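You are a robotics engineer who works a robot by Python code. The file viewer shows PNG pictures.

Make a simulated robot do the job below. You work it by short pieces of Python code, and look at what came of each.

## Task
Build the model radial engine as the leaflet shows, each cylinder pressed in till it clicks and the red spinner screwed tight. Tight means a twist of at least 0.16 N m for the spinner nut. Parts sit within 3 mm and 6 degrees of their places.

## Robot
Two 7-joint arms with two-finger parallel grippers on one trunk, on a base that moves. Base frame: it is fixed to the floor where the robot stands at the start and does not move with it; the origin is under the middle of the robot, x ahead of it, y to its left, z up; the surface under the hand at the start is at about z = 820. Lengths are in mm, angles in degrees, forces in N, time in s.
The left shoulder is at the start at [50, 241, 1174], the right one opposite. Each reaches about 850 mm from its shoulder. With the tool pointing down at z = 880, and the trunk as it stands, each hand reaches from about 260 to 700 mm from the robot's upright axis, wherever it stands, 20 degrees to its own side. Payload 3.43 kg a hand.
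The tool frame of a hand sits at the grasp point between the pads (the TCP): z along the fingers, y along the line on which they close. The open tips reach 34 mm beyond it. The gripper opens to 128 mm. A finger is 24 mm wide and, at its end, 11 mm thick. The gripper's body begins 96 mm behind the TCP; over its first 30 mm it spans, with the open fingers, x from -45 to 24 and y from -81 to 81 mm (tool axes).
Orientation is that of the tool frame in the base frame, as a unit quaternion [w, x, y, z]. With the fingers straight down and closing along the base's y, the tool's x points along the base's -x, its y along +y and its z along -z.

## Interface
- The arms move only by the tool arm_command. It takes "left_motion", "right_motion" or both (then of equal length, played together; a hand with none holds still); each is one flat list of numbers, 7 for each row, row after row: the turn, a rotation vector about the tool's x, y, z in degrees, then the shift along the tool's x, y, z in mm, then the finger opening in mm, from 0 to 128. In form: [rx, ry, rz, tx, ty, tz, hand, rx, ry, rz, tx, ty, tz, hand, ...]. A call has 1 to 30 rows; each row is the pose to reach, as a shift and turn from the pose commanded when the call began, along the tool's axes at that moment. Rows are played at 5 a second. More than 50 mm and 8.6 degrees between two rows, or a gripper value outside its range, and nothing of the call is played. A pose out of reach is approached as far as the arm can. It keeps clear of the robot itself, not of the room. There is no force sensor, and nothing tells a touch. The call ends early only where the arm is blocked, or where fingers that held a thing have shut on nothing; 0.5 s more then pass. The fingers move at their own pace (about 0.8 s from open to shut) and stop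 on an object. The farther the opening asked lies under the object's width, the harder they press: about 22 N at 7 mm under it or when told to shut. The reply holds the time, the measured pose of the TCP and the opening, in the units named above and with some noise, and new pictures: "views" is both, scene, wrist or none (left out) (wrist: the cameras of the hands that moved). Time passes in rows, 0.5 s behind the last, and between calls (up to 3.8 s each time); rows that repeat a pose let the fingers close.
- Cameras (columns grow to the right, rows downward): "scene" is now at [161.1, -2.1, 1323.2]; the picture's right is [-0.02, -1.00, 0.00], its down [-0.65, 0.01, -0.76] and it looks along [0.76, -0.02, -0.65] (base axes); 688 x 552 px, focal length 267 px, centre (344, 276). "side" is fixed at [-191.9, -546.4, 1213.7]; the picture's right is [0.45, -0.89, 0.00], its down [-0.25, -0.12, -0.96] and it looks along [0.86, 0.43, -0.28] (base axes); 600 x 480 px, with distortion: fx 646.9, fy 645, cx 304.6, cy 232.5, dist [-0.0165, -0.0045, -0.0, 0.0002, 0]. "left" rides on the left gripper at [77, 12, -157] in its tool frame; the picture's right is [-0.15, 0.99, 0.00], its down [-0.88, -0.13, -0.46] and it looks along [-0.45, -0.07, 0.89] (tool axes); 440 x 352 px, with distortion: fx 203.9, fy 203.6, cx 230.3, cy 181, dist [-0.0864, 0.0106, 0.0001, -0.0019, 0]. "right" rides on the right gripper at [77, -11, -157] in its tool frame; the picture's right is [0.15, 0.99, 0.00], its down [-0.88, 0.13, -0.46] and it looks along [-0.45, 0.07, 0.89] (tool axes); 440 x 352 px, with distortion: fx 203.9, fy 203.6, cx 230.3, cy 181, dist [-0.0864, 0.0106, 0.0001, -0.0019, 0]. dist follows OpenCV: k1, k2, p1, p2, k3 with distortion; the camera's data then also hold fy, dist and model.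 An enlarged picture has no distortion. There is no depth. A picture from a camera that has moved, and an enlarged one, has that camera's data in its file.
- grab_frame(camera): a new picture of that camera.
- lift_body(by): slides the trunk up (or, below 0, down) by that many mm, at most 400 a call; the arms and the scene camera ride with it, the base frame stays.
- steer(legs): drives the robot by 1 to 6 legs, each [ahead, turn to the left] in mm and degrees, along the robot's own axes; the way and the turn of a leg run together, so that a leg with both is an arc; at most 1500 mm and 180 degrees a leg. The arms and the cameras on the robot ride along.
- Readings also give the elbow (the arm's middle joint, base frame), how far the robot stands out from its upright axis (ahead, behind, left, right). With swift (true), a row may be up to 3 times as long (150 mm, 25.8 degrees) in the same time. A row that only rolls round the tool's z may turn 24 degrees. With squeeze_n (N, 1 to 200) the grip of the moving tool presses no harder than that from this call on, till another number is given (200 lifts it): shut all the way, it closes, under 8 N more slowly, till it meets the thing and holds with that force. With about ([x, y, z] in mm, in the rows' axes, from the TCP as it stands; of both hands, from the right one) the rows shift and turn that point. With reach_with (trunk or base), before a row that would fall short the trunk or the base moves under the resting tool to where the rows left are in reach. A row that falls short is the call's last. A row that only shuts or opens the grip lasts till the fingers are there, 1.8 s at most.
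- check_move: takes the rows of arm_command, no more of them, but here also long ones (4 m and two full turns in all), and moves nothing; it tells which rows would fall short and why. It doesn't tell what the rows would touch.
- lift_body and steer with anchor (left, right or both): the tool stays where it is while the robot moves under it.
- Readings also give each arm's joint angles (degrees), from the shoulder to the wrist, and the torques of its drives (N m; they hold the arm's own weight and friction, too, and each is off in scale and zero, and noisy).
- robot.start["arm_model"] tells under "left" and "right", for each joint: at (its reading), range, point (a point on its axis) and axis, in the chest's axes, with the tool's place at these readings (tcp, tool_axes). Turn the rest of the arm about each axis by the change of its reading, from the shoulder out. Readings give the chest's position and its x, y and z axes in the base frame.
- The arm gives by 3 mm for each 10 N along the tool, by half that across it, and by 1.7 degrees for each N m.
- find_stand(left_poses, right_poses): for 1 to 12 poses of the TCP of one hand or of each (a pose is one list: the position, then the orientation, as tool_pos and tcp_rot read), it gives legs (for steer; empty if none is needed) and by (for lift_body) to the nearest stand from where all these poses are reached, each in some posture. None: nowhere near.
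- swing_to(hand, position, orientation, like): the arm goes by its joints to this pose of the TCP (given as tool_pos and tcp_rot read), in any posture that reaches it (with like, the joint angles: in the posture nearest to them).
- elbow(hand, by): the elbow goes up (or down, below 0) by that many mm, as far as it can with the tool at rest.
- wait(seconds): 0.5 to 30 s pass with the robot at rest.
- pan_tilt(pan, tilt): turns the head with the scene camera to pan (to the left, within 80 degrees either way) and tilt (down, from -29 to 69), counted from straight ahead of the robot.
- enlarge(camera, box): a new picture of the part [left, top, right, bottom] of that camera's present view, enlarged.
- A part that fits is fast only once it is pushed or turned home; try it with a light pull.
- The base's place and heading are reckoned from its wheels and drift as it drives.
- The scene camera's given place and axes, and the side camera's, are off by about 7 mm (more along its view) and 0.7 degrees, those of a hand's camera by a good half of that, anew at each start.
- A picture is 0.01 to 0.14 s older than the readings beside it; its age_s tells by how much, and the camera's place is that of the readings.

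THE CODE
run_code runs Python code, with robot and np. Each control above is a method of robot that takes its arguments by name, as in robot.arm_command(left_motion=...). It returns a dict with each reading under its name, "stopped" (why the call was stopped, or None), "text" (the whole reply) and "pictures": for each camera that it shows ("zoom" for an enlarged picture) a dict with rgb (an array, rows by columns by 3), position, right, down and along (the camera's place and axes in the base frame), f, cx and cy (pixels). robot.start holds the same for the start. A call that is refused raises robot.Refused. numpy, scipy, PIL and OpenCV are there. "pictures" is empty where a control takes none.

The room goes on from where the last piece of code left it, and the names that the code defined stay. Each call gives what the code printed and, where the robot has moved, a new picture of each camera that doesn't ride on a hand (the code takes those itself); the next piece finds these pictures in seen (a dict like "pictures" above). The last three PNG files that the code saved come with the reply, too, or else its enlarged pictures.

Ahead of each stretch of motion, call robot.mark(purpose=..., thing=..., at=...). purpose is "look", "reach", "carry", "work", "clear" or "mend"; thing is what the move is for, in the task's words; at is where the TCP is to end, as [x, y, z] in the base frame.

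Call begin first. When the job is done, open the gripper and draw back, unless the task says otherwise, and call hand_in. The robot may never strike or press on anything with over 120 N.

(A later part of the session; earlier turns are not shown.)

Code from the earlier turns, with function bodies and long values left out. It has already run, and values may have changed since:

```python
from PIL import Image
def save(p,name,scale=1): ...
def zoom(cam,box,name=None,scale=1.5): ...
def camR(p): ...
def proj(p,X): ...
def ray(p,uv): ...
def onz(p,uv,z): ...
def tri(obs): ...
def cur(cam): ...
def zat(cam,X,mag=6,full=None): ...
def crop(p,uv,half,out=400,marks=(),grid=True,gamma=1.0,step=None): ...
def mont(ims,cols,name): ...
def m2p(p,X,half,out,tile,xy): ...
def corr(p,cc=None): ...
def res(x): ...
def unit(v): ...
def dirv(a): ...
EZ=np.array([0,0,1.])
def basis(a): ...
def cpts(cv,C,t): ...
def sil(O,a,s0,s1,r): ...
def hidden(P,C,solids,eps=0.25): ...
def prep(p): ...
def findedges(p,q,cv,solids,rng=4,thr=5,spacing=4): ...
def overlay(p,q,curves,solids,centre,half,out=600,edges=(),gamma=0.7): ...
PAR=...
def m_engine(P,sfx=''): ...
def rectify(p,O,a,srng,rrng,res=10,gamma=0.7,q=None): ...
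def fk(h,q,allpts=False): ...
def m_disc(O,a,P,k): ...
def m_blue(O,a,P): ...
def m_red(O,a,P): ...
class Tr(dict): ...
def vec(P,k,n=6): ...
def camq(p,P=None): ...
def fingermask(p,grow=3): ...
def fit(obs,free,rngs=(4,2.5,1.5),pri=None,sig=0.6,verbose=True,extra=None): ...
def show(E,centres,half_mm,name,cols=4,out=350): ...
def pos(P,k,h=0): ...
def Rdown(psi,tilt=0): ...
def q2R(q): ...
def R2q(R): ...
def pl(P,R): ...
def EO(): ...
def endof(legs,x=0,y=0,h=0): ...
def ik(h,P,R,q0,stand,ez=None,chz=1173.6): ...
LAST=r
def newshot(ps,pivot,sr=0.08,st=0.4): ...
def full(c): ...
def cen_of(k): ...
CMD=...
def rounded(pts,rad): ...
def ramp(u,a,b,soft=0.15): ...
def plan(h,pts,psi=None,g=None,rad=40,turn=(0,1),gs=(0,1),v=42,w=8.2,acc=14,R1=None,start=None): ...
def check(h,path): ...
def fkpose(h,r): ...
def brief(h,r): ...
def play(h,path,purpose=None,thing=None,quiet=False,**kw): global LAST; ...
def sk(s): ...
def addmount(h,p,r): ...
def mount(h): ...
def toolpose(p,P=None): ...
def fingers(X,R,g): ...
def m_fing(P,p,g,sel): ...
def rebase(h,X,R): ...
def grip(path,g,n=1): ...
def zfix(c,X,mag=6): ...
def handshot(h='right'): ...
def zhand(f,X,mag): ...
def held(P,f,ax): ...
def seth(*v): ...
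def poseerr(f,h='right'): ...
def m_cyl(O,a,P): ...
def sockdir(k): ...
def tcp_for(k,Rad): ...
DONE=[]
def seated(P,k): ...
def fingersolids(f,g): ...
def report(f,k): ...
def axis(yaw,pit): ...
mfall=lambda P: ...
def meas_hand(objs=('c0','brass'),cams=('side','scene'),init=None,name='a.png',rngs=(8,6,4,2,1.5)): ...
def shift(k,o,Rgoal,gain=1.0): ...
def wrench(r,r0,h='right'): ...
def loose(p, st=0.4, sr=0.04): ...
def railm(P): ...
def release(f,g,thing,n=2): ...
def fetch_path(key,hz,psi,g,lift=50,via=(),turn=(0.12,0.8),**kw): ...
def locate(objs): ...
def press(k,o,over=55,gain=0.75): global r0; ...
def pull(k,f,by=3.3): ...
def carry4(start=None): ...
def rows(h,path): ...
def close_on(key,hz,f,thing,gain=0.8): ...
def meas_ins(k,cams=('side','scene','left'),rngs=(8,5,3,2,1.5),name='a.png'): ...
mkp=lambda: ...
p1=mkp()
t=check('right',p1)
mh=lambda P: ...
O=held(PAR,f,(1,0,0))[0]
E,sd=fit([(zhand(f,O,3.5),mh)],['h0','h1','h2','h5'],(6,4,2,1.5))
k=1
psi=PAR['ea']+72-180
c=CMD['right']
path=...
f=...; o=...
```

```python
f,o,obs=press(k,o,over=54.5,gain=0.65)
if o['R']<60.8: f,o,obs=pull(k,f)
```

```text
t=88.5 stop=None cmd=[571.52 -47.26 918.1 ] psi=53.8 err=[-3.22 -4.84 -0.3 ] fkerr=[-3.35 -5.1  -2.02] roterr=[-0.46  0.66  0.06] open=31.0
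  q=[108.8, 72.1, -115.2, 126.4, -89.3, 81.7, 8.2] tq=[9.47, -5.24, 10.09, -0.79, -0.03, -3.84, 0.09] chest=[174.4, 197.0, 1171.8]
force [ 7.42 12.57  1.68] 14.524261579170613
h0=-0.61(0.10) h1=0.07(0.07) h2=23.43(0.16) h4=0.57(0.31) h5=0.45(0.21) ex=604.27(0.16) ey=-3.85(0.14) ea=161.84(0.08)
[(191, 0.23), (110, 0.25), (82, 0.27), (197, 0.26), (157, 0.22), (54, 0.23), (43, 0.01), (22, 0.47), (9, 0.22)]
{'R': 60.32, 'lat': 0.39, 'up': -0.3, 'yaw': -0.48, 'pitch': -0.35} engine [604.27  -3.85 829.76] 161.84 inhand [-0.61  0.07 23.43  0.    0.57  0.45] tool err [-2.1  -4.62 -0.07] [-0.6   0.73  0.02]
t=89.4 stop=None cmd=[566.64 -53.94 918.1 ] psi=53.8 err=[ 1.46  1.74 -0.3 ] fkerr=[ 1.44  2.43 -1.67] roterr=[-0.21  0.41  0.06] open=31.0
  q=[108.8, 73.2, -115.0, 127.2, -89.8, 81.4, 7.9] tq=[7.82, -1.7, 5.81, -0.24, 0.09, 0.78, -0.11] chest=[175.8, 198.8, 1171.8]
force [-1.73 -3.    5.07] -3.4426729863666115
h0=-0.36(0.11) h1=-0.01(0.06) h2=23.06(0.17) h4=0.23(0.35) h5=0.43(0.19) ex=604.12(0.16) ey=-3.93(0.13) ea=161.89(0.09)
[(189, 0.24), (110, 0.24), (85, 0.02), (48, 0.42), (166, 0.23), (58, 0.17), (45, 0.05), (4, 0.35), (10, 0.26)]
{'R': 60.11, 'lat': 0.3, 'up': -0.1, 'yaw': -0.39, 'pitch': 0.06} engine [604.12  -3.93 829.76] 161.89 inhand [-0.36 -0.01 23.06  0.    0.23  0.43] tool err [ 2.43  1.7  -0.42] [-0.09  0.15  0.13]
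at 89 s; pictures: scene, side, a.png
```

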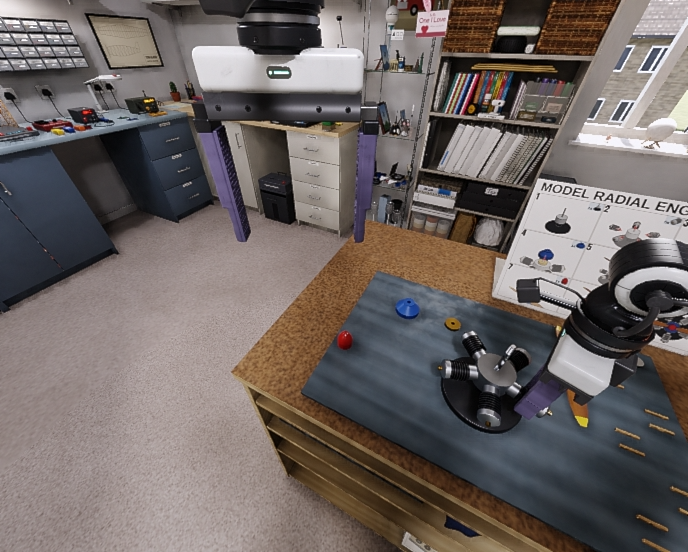

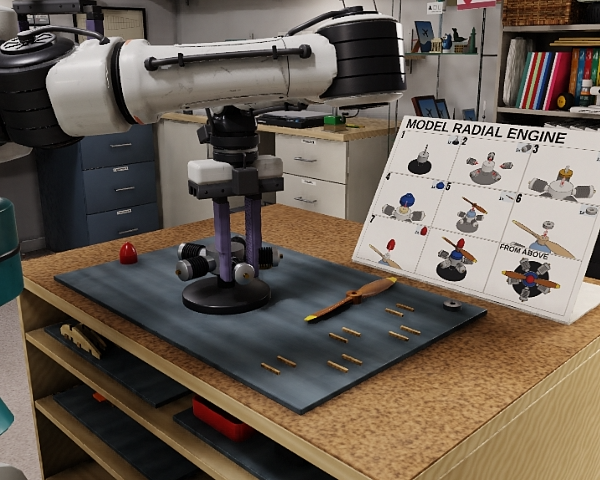

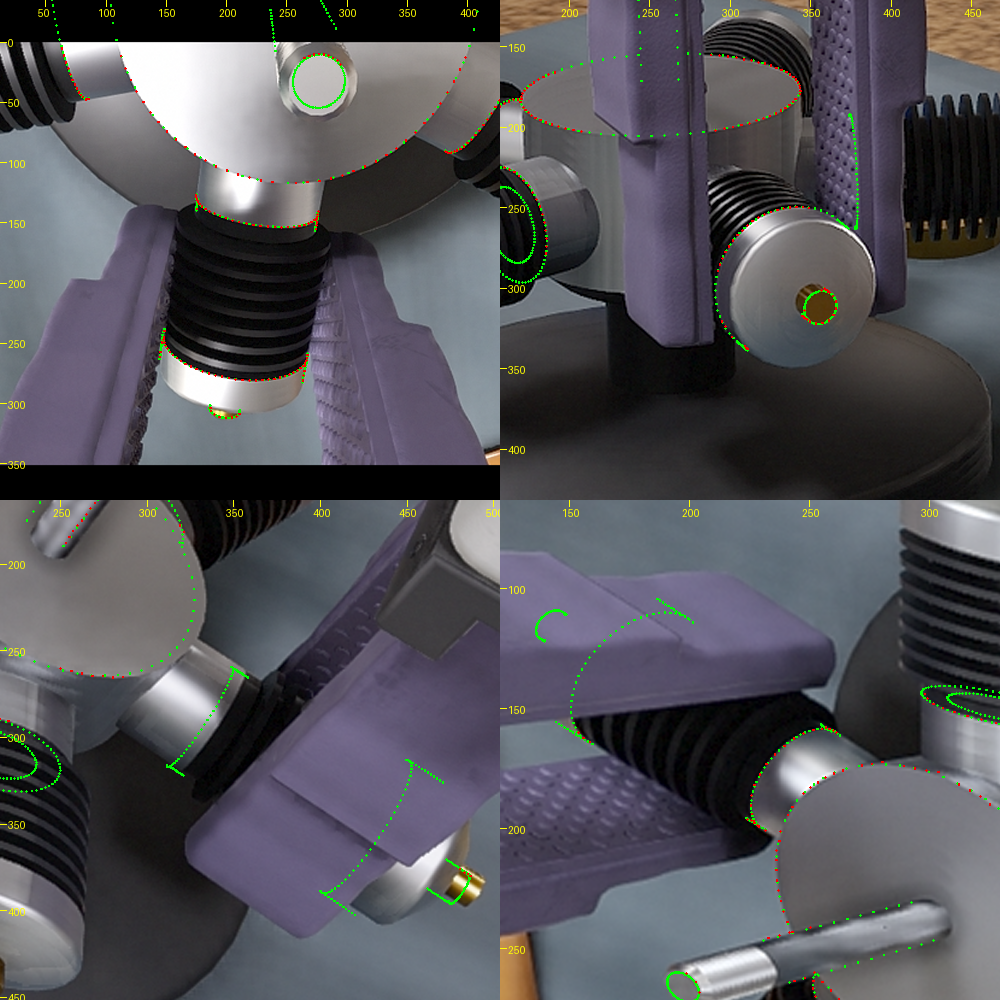

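```python
DONE.append(1); PAR.update(ex=603.95,ey=-4.1,ea=161.82)
def zfix(c,X,mag=6):
    f=full(c); p=zat(c,X,mag,camq(f))
    if c=='side': p['stand']='old'
    else: newshot([p],p['position'],.06,.7)
    p['mask']=fingermask(p); return p
def loose(p): return sk(p['shot']) if 'shot' in p else []
release(f,46,'cylinder')
path=fetch_path('brass',38,40,52,via=[[660,-72,965]]); t=check('right',path); print(len(path),t); assert t.startswith('every')
r=play('right',path,'reach','brass disc')
f,obs=locate(['brass','blue','prop','washer']); save(f,'b.png',1.5)
def seatcheck(name='a.png',extra=()):
    px=[zfix(c,EO()+EZ*75,m) for c,m in(('side',4),('scene',4.5),('left',3.5))]
    allc=lambda js:sum([m_cyl(*seated(PAR,j),PAR)[1] for j in js],[])+list(extra)
    ob=[(p,m_engine,allc(DONE)) for p in px]; fr=sum([loose(p) for p in px],[])
    fit(ob,fr,(8,5,3,1.5),verbose=False)
    def ms(P,j):
        d=dirv(P['ea']+72*j); S=np.array([P['ex'],P['ey'],P['mz']+65])+d*(P[f'R{j}']-22); a=axis(P['ea']+72*j+P[f'Y{j}'],P[f'T{j}']); return m_cyl(S+a*22,-a,P)
    for j in range(5):
        PAR.update({f'R{j}':60.2,f'Y{j}':0.,f'T{j}':0.}); fr+=[f'R{j}',f'Y{j}',f'T{j}']
        ob+=[(p,lambda P,j=j:ms(P,j),allc([i for i in DONE if i!=j])+m_engine(PAR)[1]) for p in px]
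    E,sd=fit(ob,fr+['ex','ey','ea'],(4,2.5,1.5))
    mont([Image.fromarray((255*(p['rgb']/255.)**.7).astype(np.uint8)).resize((750,600)) for p in px],2,name)
seatcheck()
```

```text
13 every row is in reach
t=93.2 stop=None cmd=[760.67  21.22 867.76] psi=40.0 err=[-0.27 -1.12 -0.66] fkerr=[ 0.37  0.15 -1.43] roterr=[0.24 0.33 0.24] open=51.7
  q=[93.7, 38.4, -109.9, 75.5, -82.2, 73.9, 4.2] tq=[13.69, -0.13, 5.55, -0.95, -0.07, -0.11, -0.02] chest=[176.3, 198.7, 1174.1]

[(111, 0.24), (212, 0.25)]
tool err [ 0.58 -1.1   0.16] [0.12 0.26 0.21]
R0=60.16(0.09) Y0=0.10(0.17) T0=0.13(0.12) R1=60.06(0.09) Y1=0.12(0.21) T1=0.02(0.14) R2=60.17(0.09) Y2=0.30(0.26) T2=-0.17(0.29) R3=60.05(0.13) Y3=0.05(0.25) T3=-0.04(0.22) R4=60.13(0.11) Y4=0.13(0.24) T4=0.14(0.21) ex=603.77(0.15) ey=-4.22(0.12) ea=161.76(0.09)
[(151, 0.23), (193, 0.23), (144, 0.25), (51, 0.21), (62, 0.03), (29, 0.01), (52, 0.13), (52, 0.21), (29, 0.22), (37, 0.23), (33, 0.23), (26, 0.24), (32, 0.22), (44, 0.21), (30, 0.21), (31, 0.05), (37, 0.18), (30, 0.23)]
at 93 s; pictures: scene, side, b.png, a.png
```

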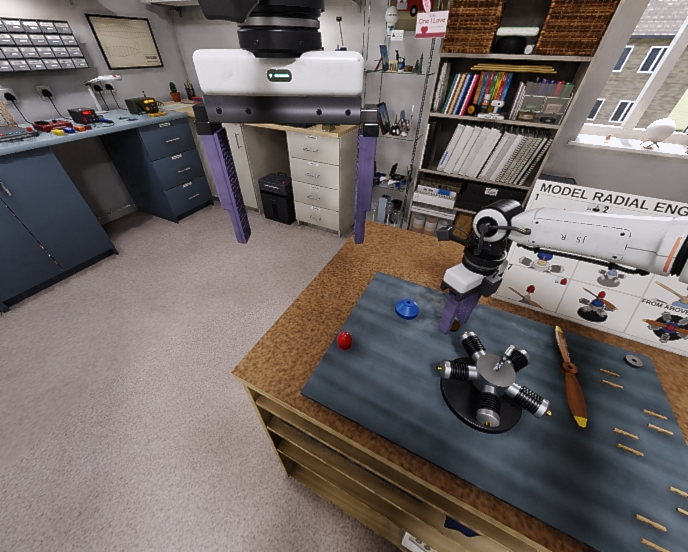

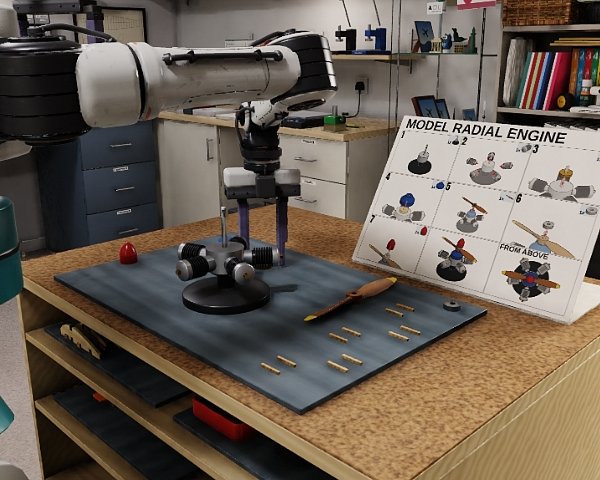

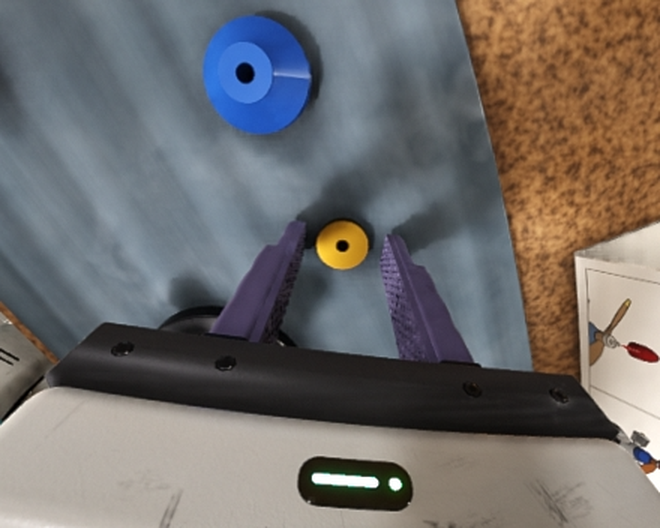

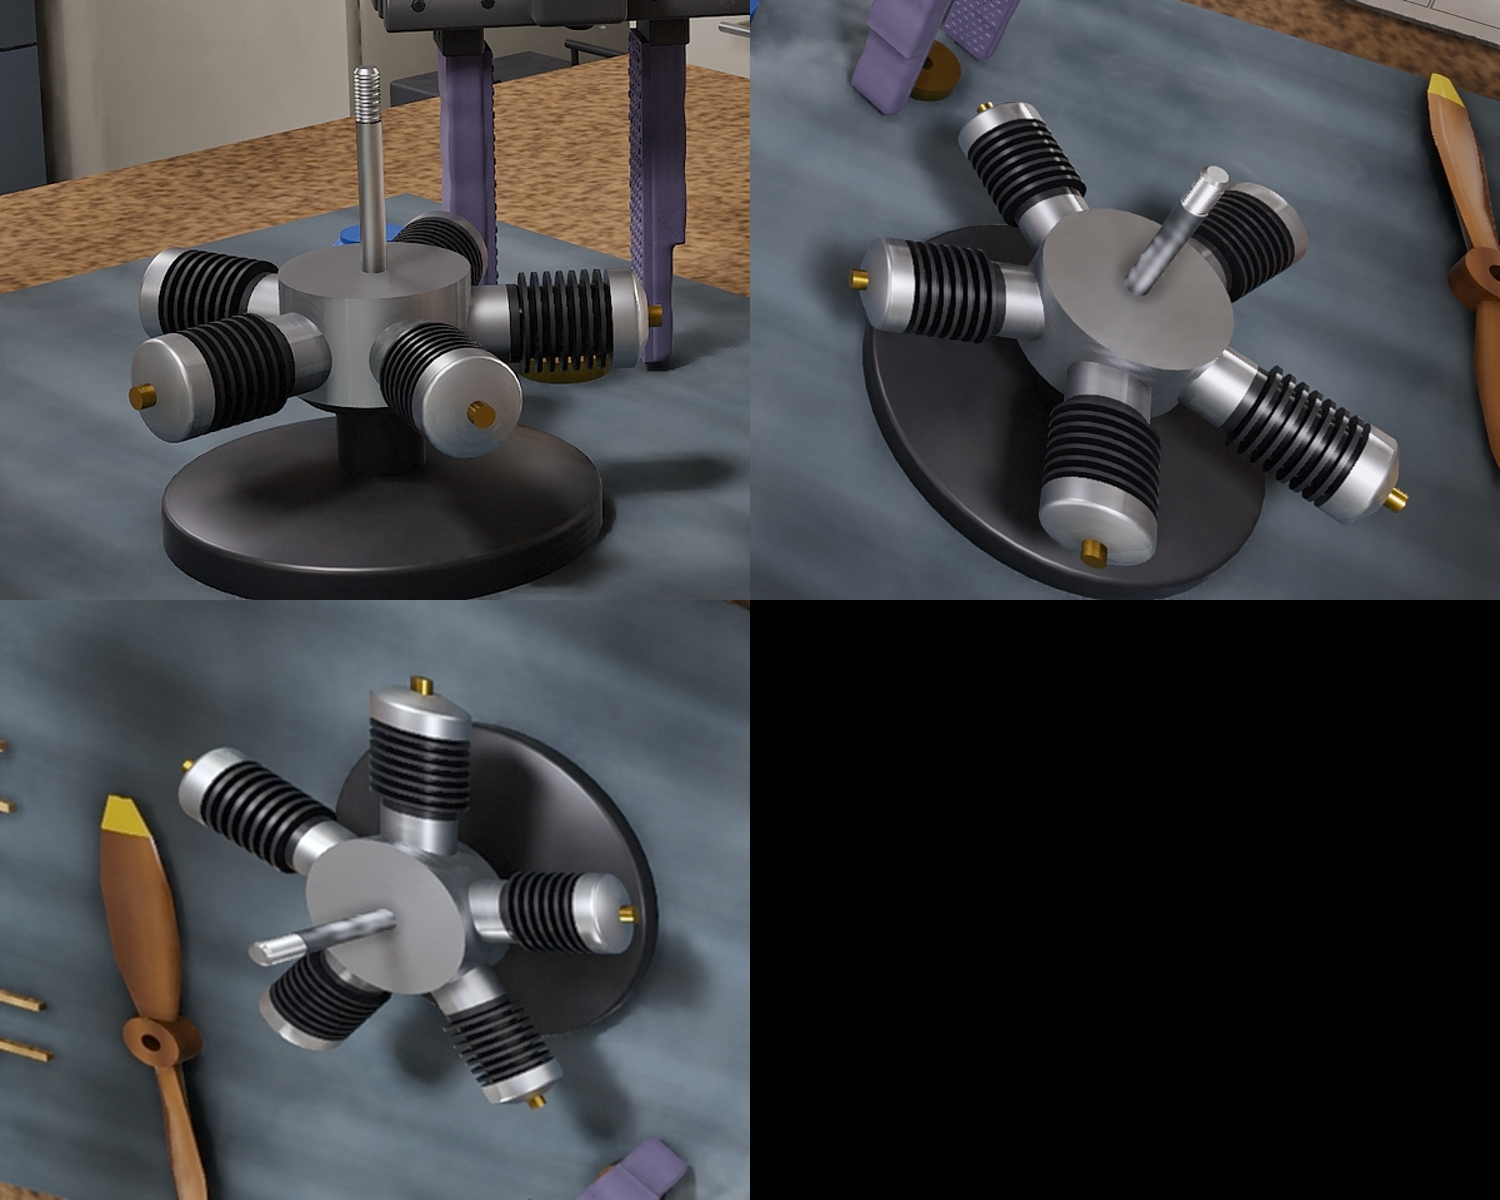

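```python
def m_disc2(O,a,P,k):
    cv,so=m_disc(O,a,P,k)
    if k!='prop': cv=cv+[('c',O,a,0,P[k+'r'])]
    return cv,so
MP={'brass':lambda O,a,P:m_disc2(O,a,P,'brass'),'washer':lambda O,a,P:m_disc2(O,a,P,'washer'),'prop':lambda O,a,P:m_disc2(O,a,P,'prop'),'blue':m_blue,'red':m_red}
def meas_part(key,objs,init=None,cams=('scene','left'),name='a.png'):
    f,_=locate(objs); X,R=toolpose(f)
    if init is not None: seth(*(R.T@(init-X)),0,0,0); PAR['h1']=0.; print('expected',vec(PAR,'h'))
    mh=lambda P:MP[key](*held(P,f,(0,0,-1)),P); O=held(PAR,f,(0,0,-1))[0]+EZ*8
    px=[zfix(c,O) for c in cams]; fs=fingersolids(f,LAST['right_opening']+1)
    oc=[(zhand(f,O,3.5),mh)]+[(p,mh,fs) for p in px]
    E,sd=fit(oc,['h0','h1','h2','h3','h4']+sum([loose(p) for p in px],[]),(6,4,2,1.5))
    show(E,[O]*len(E),40,name,3,450); return f
r=close_on('brass',34.8,f,'brass disc',0.95)
f=meas_part('brass',['blue'],pos(PAR,'brass'))
```

```text
correction [-0.58  1.1  -3.36]
t=94.3 stop=None cmd=[760.12  22.26 864.56] psi=40.0 err=[-0.52  0.84 -1.56] fkerr=[ 0.74  0.96 -0.85] roterr=[0.18 0.19 0.24] open=32.7
  q=[93.4, 38.2, -109.9, 75.5, -82.4, 73.5, 4.4] tq=[13.5, -0.51, 6.01, -1.18, -0.08, -0.09, -0.04] chest=[176.2, 198.6, 1174.1]

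[(206, 0.21)]
tool err [ 0.66 -0.64  0.11] [0.06 0.23 0.29]
expected [-0.26  0.   34.92  0.    0.    0.  ]
h0=-0.91(0.37) h1=-0.10(0.15) h2=35.40(0.72) h3=0.29(1.09) h4=0.04(0.85)
[(85, 0.13), (18, 0.1), (12, 0.29)]
at 94 s; pictures: scene, side, a.png
```

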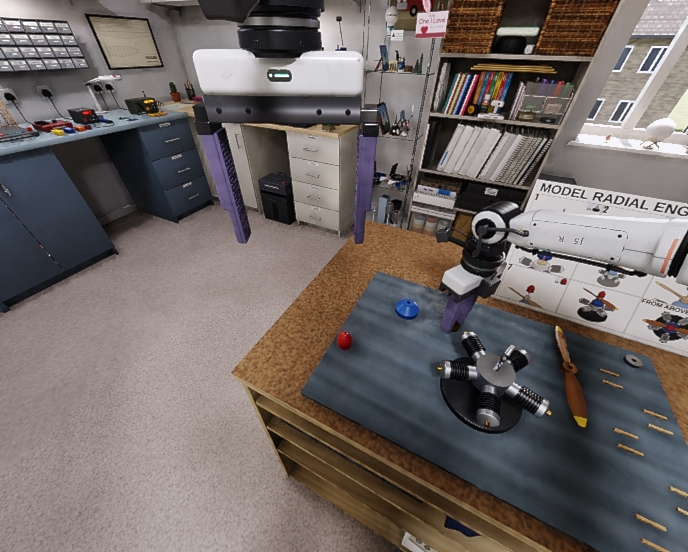

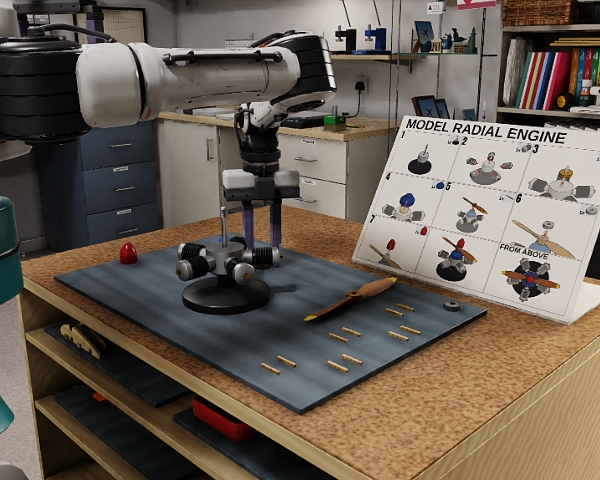

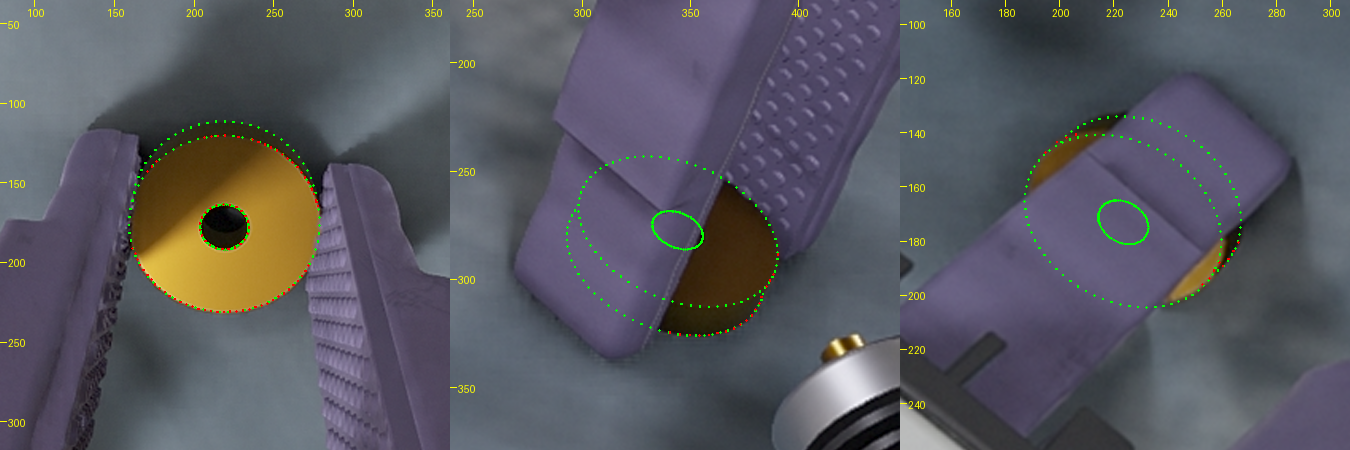

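```python
STACK=[]
def m_assy(P):
    cv,so=m_engine(P)
    for j in DONE:
        d=dirv(P['ea']+72*j); c2,s2=m_cyl(np.array([P['ex'],P['ey'],P['mz']+65])+d*60.12,-d,P); cv=cv+[c2[i] for i in(0,1,3,4,5,6)]; so=so+s2[:5]
    for key,h in STACK: so=so+MP[key](np.array([P['ex'],P['ey'],P['mz']+h]),EZ,P)[1]
    return cv,so
def tcp_shaft(h,psi): return EO()+EZ*h-Rdown(psi)@vec(PAR,'h',3)
def meas_shaft(key,name='a.png',cams=('side','scene','left')):
    f=handshot(); mh=lambda P:MP[key](*held(P,f,(0,0,-1)),P); O=held(PAR,f,(0,0,-1))[0]; fs=fingersolids(f,LAST['right_opening']+1)
    pe=zhand(f,EO()+EZ*75,1.9); pc=zhand(f,O,3.2); px=[zfix(c,EO()+EZ*(115 if c=='side' else 100),{'side':4.8,'scene':4.5,'left':3.5}[c]) for c in cams]
    mk=lambda:[(p,m_assy,fs+mh(PAR)[1]) for p in [pe,pc]+px]+[(pc,mh,m_engine(PAR)[1])]+[(p,mh,fs+m_assy(PAR)[1]) for p in px]
    fr=sk(f['shot'])+sum([loose(p) for p in px],[]); n=len(px)
    fit(mk()[:n+2],fr,(9,5,2.5),verbose=False); E,sd=fit(mk(),fr+['h0','h1','h2','h3','h4','ex','ey','ea'],(4,2.5,1.5))
    both=lambda P:tuple(a+b for a,b in zip(m_assy(P),mh(P))); O,a=held(PAR,f,(0,0,-1))
    if name: show([(E[1+i][0],both,None,E[1+i][3]+E[2+n+i][3]) for i in range(n+1)],[O]*(n+1),45,name,2,500)
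    o=O-EO(); print('offset',o,'tilt',np.degrees(a[:2]),'tool err',*poseerr(f)); return f,o,a
c=CMD['right']; psi=36; T=tcp_shaft(155,psi)
path=plan('right',[c['P']+[0,0,70],T+[55,9,22],T+[0,0,18],T],psi=psi,R1=Rdown(psi),rad=[40,40,14],turn=(0.15,0.8),v=32,acc=6)
t=check('right',path); print(len(path),t); assert t.startswith('every')
r=play('right',path,'carry','brass disc')
f,o,a=meas_shaft('brass')
```

```text
15 every row is in reach
t=97.6 stop=None cmd=[ 604.56   -3.77 1020.15] psi=36.0 err=[-0.56  0.27 -2.45] fkerr=[-0.43  0.66 -1.66] roterr=[0.11 0.04 0.11] open=32.7
  q=[116.9, 60.4, -106.3, 117.3, -75.0, 90.6, 27.8] tq=[8.96, -3.43, 6.05, -1.93, -0.11, -0.08, -0.03] chest=[176.3, 198.5, 1174.4]
h0=-0.56(0.09) h1=-0.10(0.08) h2=34.50(0.17) h3=-0.26(0.35) h4=0.12(0.25) ex=603.77(0.09) ey=-4.22(0.06) ea=161.81(0.03)
[(184, 0.24), (215, 0.21), (387, 0.22), (373, 0.24), (252, 0.25), (101, 0.26), (63, 0.02), (32, 0.21), (14, 0.27)]
offset [ -0.24  -0.25 155.19] tilt [-0.16  0.16] tool err [-0.45 -0.45 -0.7 ] [-0.02  0.1   0.1 ]
at 98 s; pictures: scene, side, a.png
```

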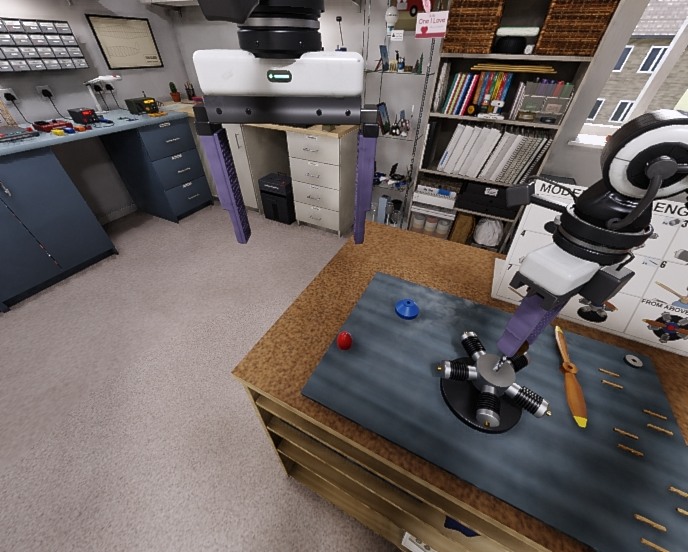

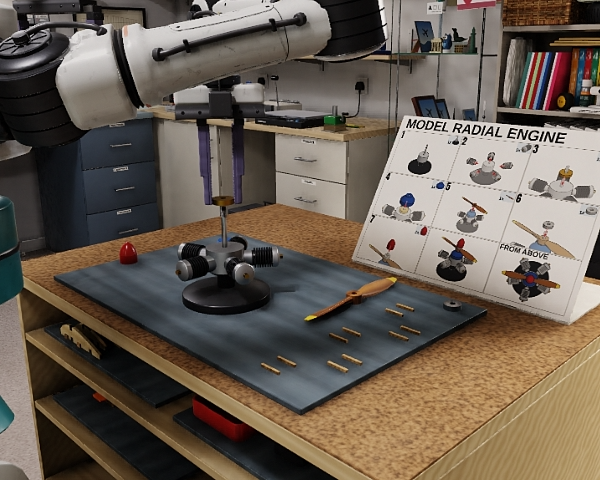

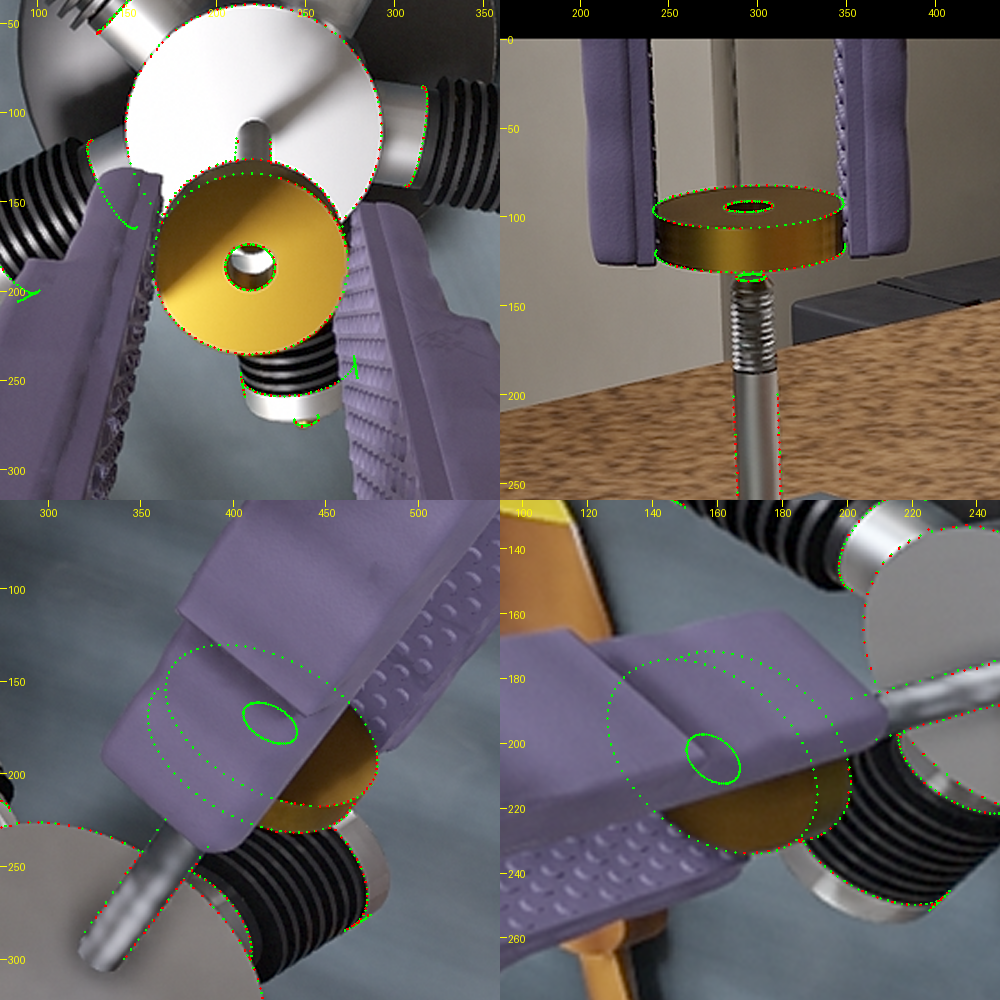

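```python
def lower(key,o,h,thing,gain=0.7,v=3,acc=2,name='a.png'):
    rb=LAST; c=CMD['right']; d=-gain*np.r_[o[:2],0]; pts=[c['P']+d+EZ*(h-o[2])]
    if o[2]>152.5 and h<150: pts=[c['P']+d+EZ*(152-o[2])]+pts
    r=play('right',plan('right',pts,v=v,acc=acc,rad=1),'carry',thing); print('force change',wrench(r,rb))
    return meas_shaft(key,name)
f,o,a=lower('brass',o,143,'brass disc')
if o[2]<145 and np.hypot(*a[:2])<0.04: f,o,a=lower('brass',o,85.3,'brass disc',gain=0,v=10,acc=4,name='b.png')
```

```text
t=98.9 stop=None cmd=[ 604.73   -3.59 1007.96] psi=36.0 err=[ 0.37  0.49 -0.16] fkerr=[1.06 1.03 0.8 ] roterr=[0.07 0.14 0.11] open=32.7
  q=[115.7, 60.4, -106.8, 117.4, -76.2, 89.4, 27.9] tq=[9.03, -2.49, 6.49, -1.64, -0.27, -0.34, 0.0] chest=[176.2, 198.6, 1174.4]
force change [ 0.83  0.4  -0.03]
h0=-0.55(0.08) h1=-0.12(0.08) h2=34.53(0.16) h3=-0.29(0.36) h4=0.07(0.25) ex=603.80(0.09) ey=-4.19(0.06) ea=161.82(0.03)
[(177, 0.22), (202, 0.18), (376, 0.22), (361, 0.23), (237, 0.24), (99, 0.25), (66, 0.01), (29, 0.27), (11, 0.28)]
offset [  0.67   0.29 145.2 ] tilt [-0.03  0.19] tool err [ 0.37 -0.09  1.52] [0.   0.2  0.15]
at 99 s; pictures: scene, side, a.png
```

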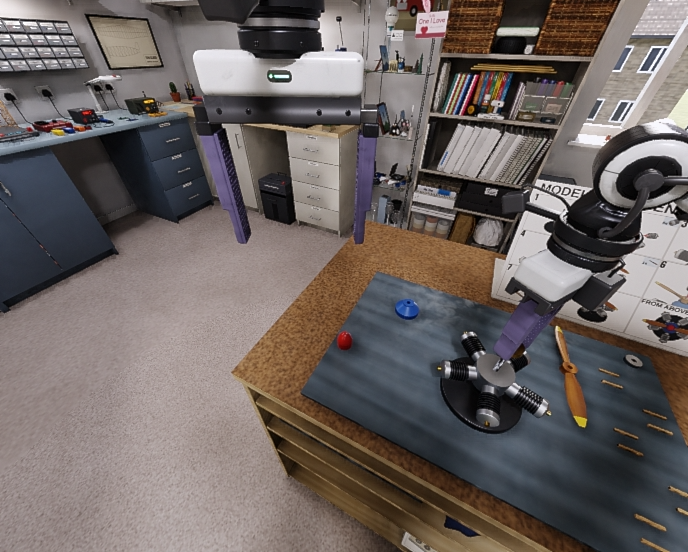

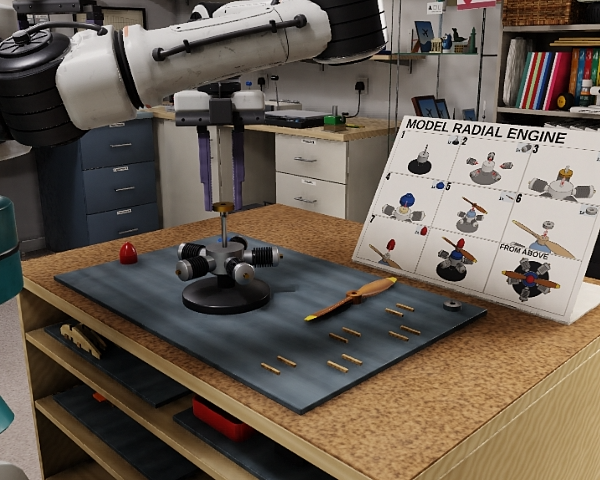

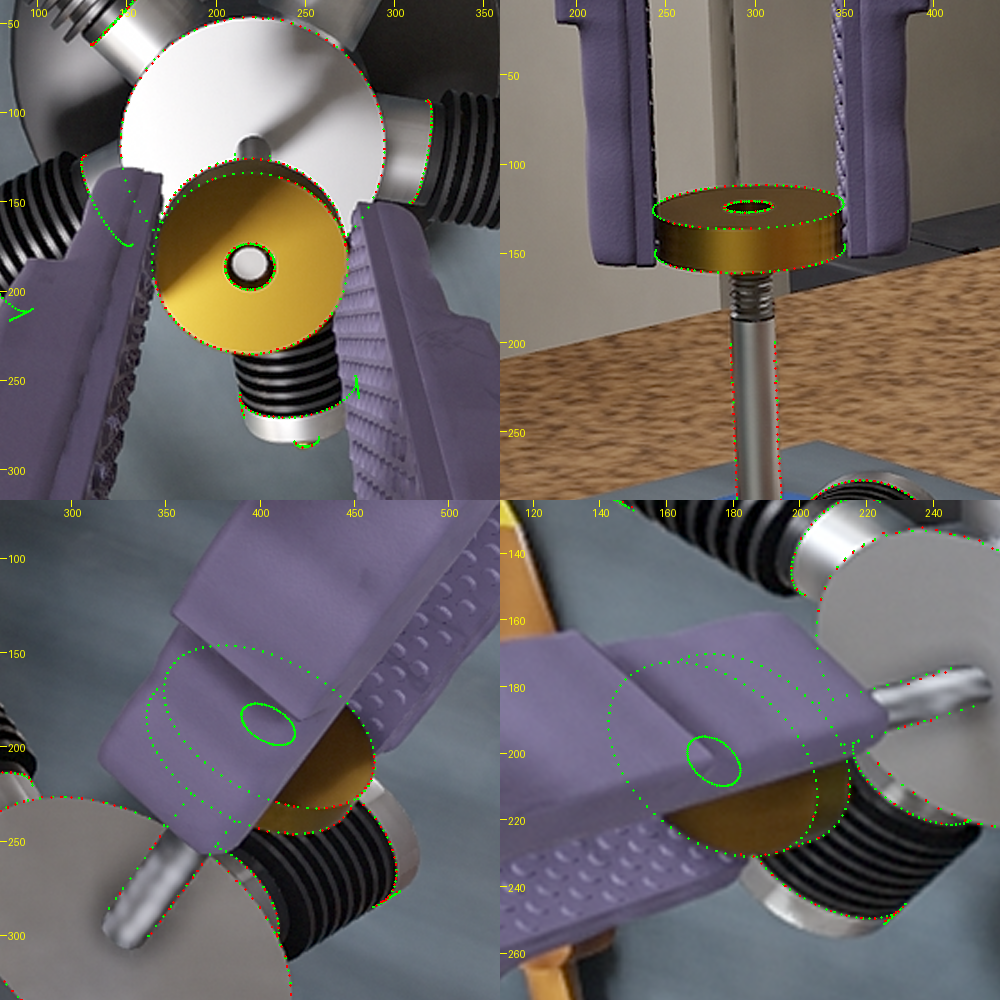

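```python
f,o,a=lower('brass',o,86,'brass disc',gain=0.6,v=9,acc=3)
```

```text
t=101.2 stop=None cmd=[604.33  -3.76 948.76] psi=36.0 err=[-0.43  0.36  0.04] fkerr=[ 0.89  0.64 -0.38] roterr=[0.18 0.18 0.36] open=32.8
  q=[108.4, 61.1, -109.8, 119.0, -83.7, 82.5, 28.7] tq=[9.11, -0.93, 6.26, -1.92, -0.79, -0.02, -0.05] chest=[176.0, 198.8, 1174.4]
force change [ 1.17 -2.28 -0.31]
h0=-0.38(0.08) h1=-0.12(0.09) h2=33.97(0.12) h3=0.33(0.39) h4=1.37(0.30) ex=603.82(0.09) ey=-4.21(0.06) ea=161.83(0.03)
[(211, 0.23), (193, 0.14), (317, 0.23), (319, 0.23), (190, 0.24), (64, 0.31), (56, 0.14), (24, 0.2), (9, 0.28)]
offset [ 0.53 -0.22 85.55] tilt [-0.7  -1.23] tool err [ 0.52 -0.63  0.51] [0.16 0.21 0.24]
at 101 s; pictures: scene, side, a.png
```

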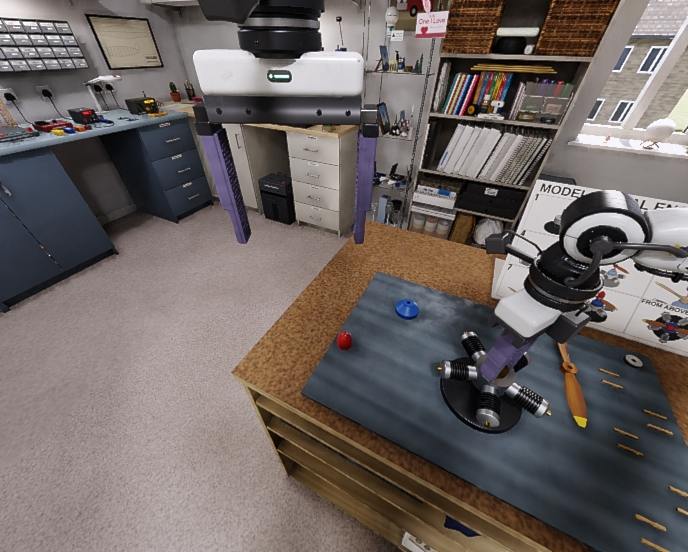

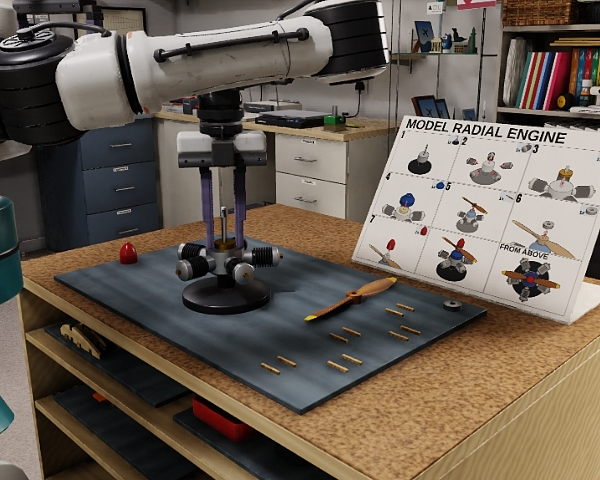

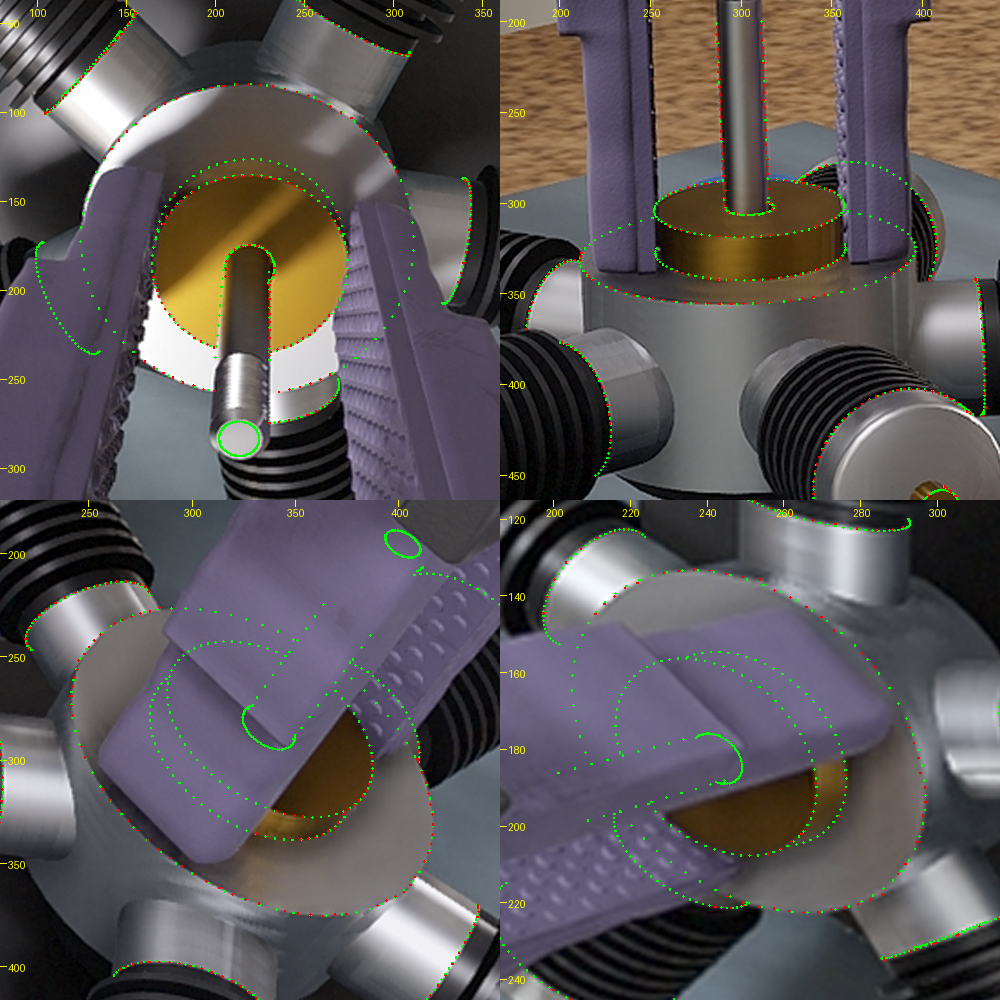

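```python
STACK.append(('brass',85))
release(f,48,'brass disc',1)
path=fetch_path('blue',38.5,36,74,lift=30,gs=(0.15,0.6)); t=check('right',path); print(len(path),t); assert t.startswith('every')
r=play('right',path,'reach','blue nose cone')
f,obs=locate(['blue','red']); save(f,'b.png',1.5)
def stackcheck(key,h,name='c.png'):
    PAR.update(kx=0.,ky=0.,kz=float(h),ka=0.,kb=0.)
    mk_=lambda P:MP[key](np.array([P['ex']+P['kx'],P['ey']+P['ky'],P['mz']+P['kz']]),unit([np.radians(P['ka']),np.radians(P['kb']),1]),P)
    px=[zfix(c,EO()+EZ*100,m) for c,m in(('side',4.8),('scene',4.5),('left',3.5))]
    ob=[(p,m_assy) for p in px]; fr=sum([loose(p) for p in px],[]); fit(ob,fr,(8,5,3,1.5),verbose=False)
    E,sd=fit(ob+[(p,mk_,m_engine(PAR)[1]) for p in px],fr+['ex','ey','ea','kx','ky','kz','ka','kb'],(5,3,1.5)); show(E[3:],[EO()+EZ*(h+8)]*3,45,name,3,450)
stackcheck('brass',85)
r=close_on('blue',35.6,f,'blue nose cone',0.95)
f=meas_part('blue',['red'],pos(PAR,'blue'))
```

```text
13 every row is in reach
t=105.0 stop=None cmd=[791.53 123.5  868.26] psi=36.0 err=[-0.13  0.9  -2.66] fkerr=[-0.13  3.1  -1.79] roterr=[0.11 0.04 0.36] open=74.8
  q=[90.8, 19.1, -108.0, 56.5, -79.2, 75.7, 8.6] tq=[15.55, 0.85, 4.99, -1.31, -0.13, -0.12, 0.05] chest=[175.7, 200.1, 1174.9]

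[(215, 0.22), (68, 0.31)]
tool err [ 0.3   0.24 -1.07] [-0.02  0.14  0.25]
ex=603.77(0.08) ey=-4.23(0.06) ea=161.81(0.03) kx=0.34(0.10) ky=-0.28(0.09) kz=85.04(0.08) ka=0.26(0.38) kb=-0.09(0.35)
[(392, 0.22), (368, 0.23), (251, 0.21), (72, 0.18), (103, 0.26), (53, 0.23)]
correction [-0.3  -0.24 -1.83]
t=106.0 stop=None cmd=[791.25 123.27 866.52] psi=36.0 err=[-0.65  0.33 -1.82] fkerr=[ 0.13  2.01 -2.39] roterr=[ 0.11  0.04 -0.11] open=55.2
  q=[90.6, 19.2, -108.1, 56.5, -79.3, 75.5, 8.9] tq=[15.3, -0.09, 4.9, -1.37, 0.05, 0.02, -0.04] chest=[175.7, 200.1, 1174.9]

[(68, 0.3)]
tool err [ 0.64 -0.08 -1.47] [ 0.04  0.02 -0.1 ]
expected [-0.11  0.   35.29  0.    0.    0.  ]
h0=0.02(0.13) h1=-0.08(0.09) h2=35.81(0.30) h3=-0.08(0.22) h4=0.06(0.21)
[(203, 0.02), (110, 0.23), (0, 0)]
at 106 s; pictures: scene, side, b.png, c.png, a.png
```

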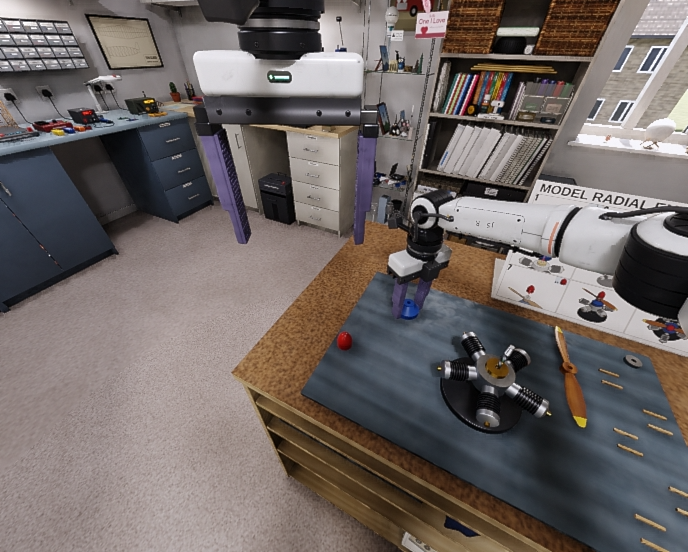

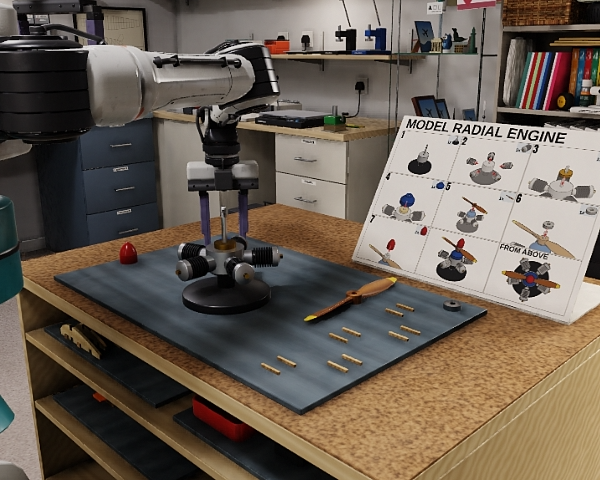

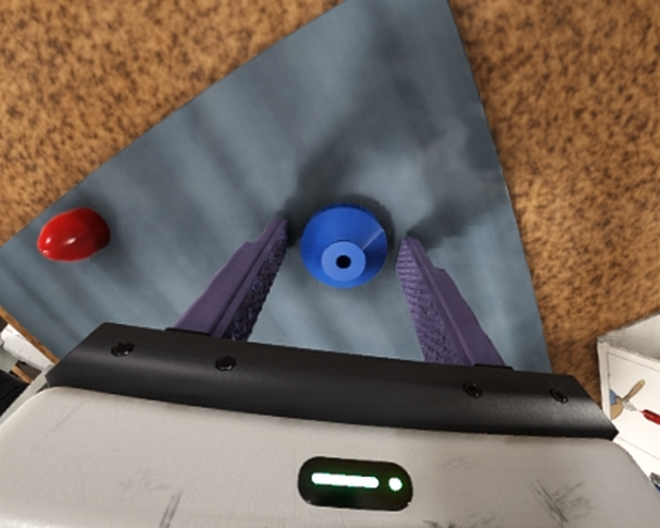

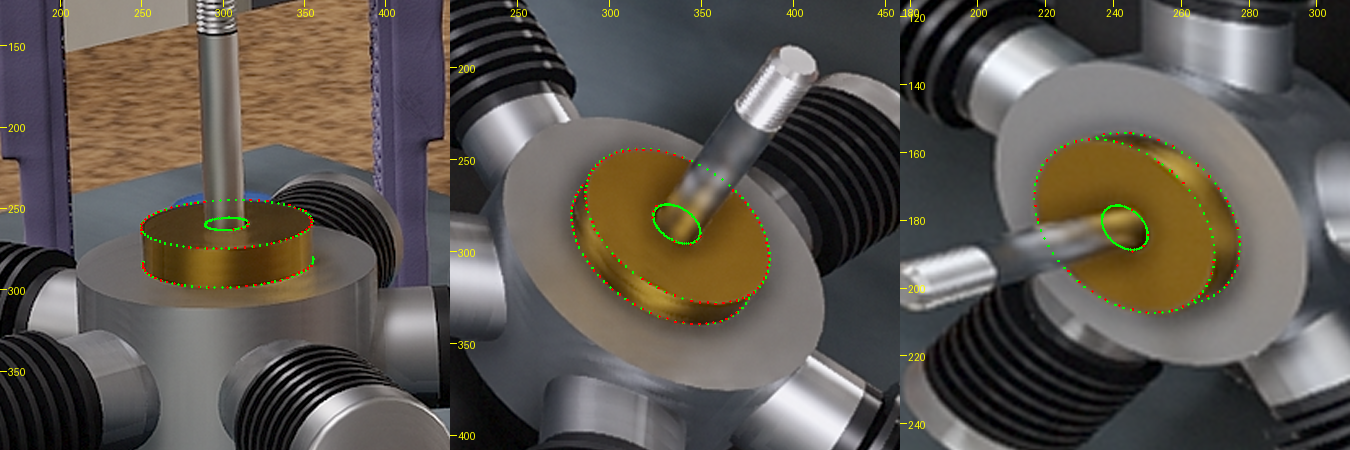

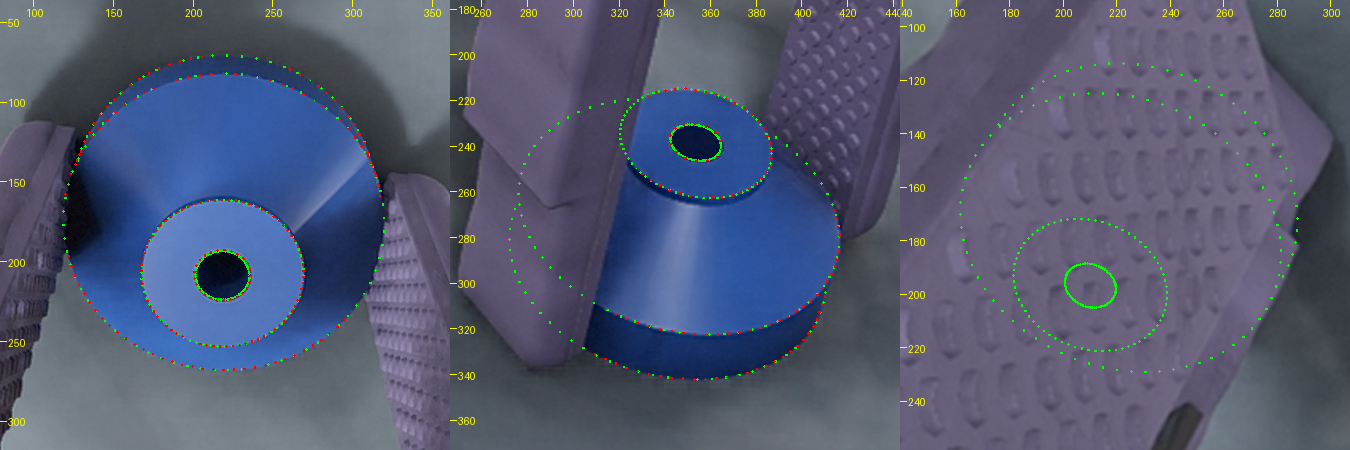

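```python
def carry_shaft(psi,thing,h=154.5,up=70,**kw):
    c=CMD['right']; T=tcp_shaft(h,psi); d=unit(np.r_[(c['P']-T)[:2],0])
    path=plan('right',[c['P']+[0,0,up],T+d*62+[0,0,22],T+[0,0,18],T],psi=psi,R1=Rdown(psi),rad=[40,40,14],**{**dict(turn=(0.15,0.8),v=32,acc=6),**kw})
    t=check('right',path); print(len(path),t); assert t.startswith('every')
    return play('right',path,'carry',thing)
r=carry_shaft(36,'blue nose cone')
f,o,a=meas_shaft('blue')
```

```text
16 every row is in reach
t=109.5 stop=None cmd=[ 603.81   -4.3  1020.06] psi=36.0 err=[-2.31  0.8  -1.36] fkerr=[-1.37 -0.23 -1.2 ] roterr=[ 0.22  0.07 -0.11] open=55.2
  q=[117.5, 60.7, -106.6, 117.4, -74.6, 90.7, 28.0] tq=[8.73, -2.94, 6.39, -1.57, -0.05, -0.07, -0.02] chest=[175.7, 198.4, 1172.9]
h0=0.06(0.09) h1=-0.11(0.08) h2=35.72(0.18) h3=-0.01(0.17) h4=0.07(0.14) ex=603.81(0.09) ey=-4.22(0.07) ea=161.82(0.03)
[(161, 0.24), (168, 0.23), (362, 0.22), (346, 0.23), (238, 0.24), (172, 0.25), (134, 0.01), (89, 0.03), (66, 0.02)]
offset [ -1.15  -0.68 155.47] tilt [ 0.06 -0.06] tool err [-1.06 -0.74  0.89] [ 0.03  0.12 -0.16]
at 110 s; pictures: scene, side, a.png
```

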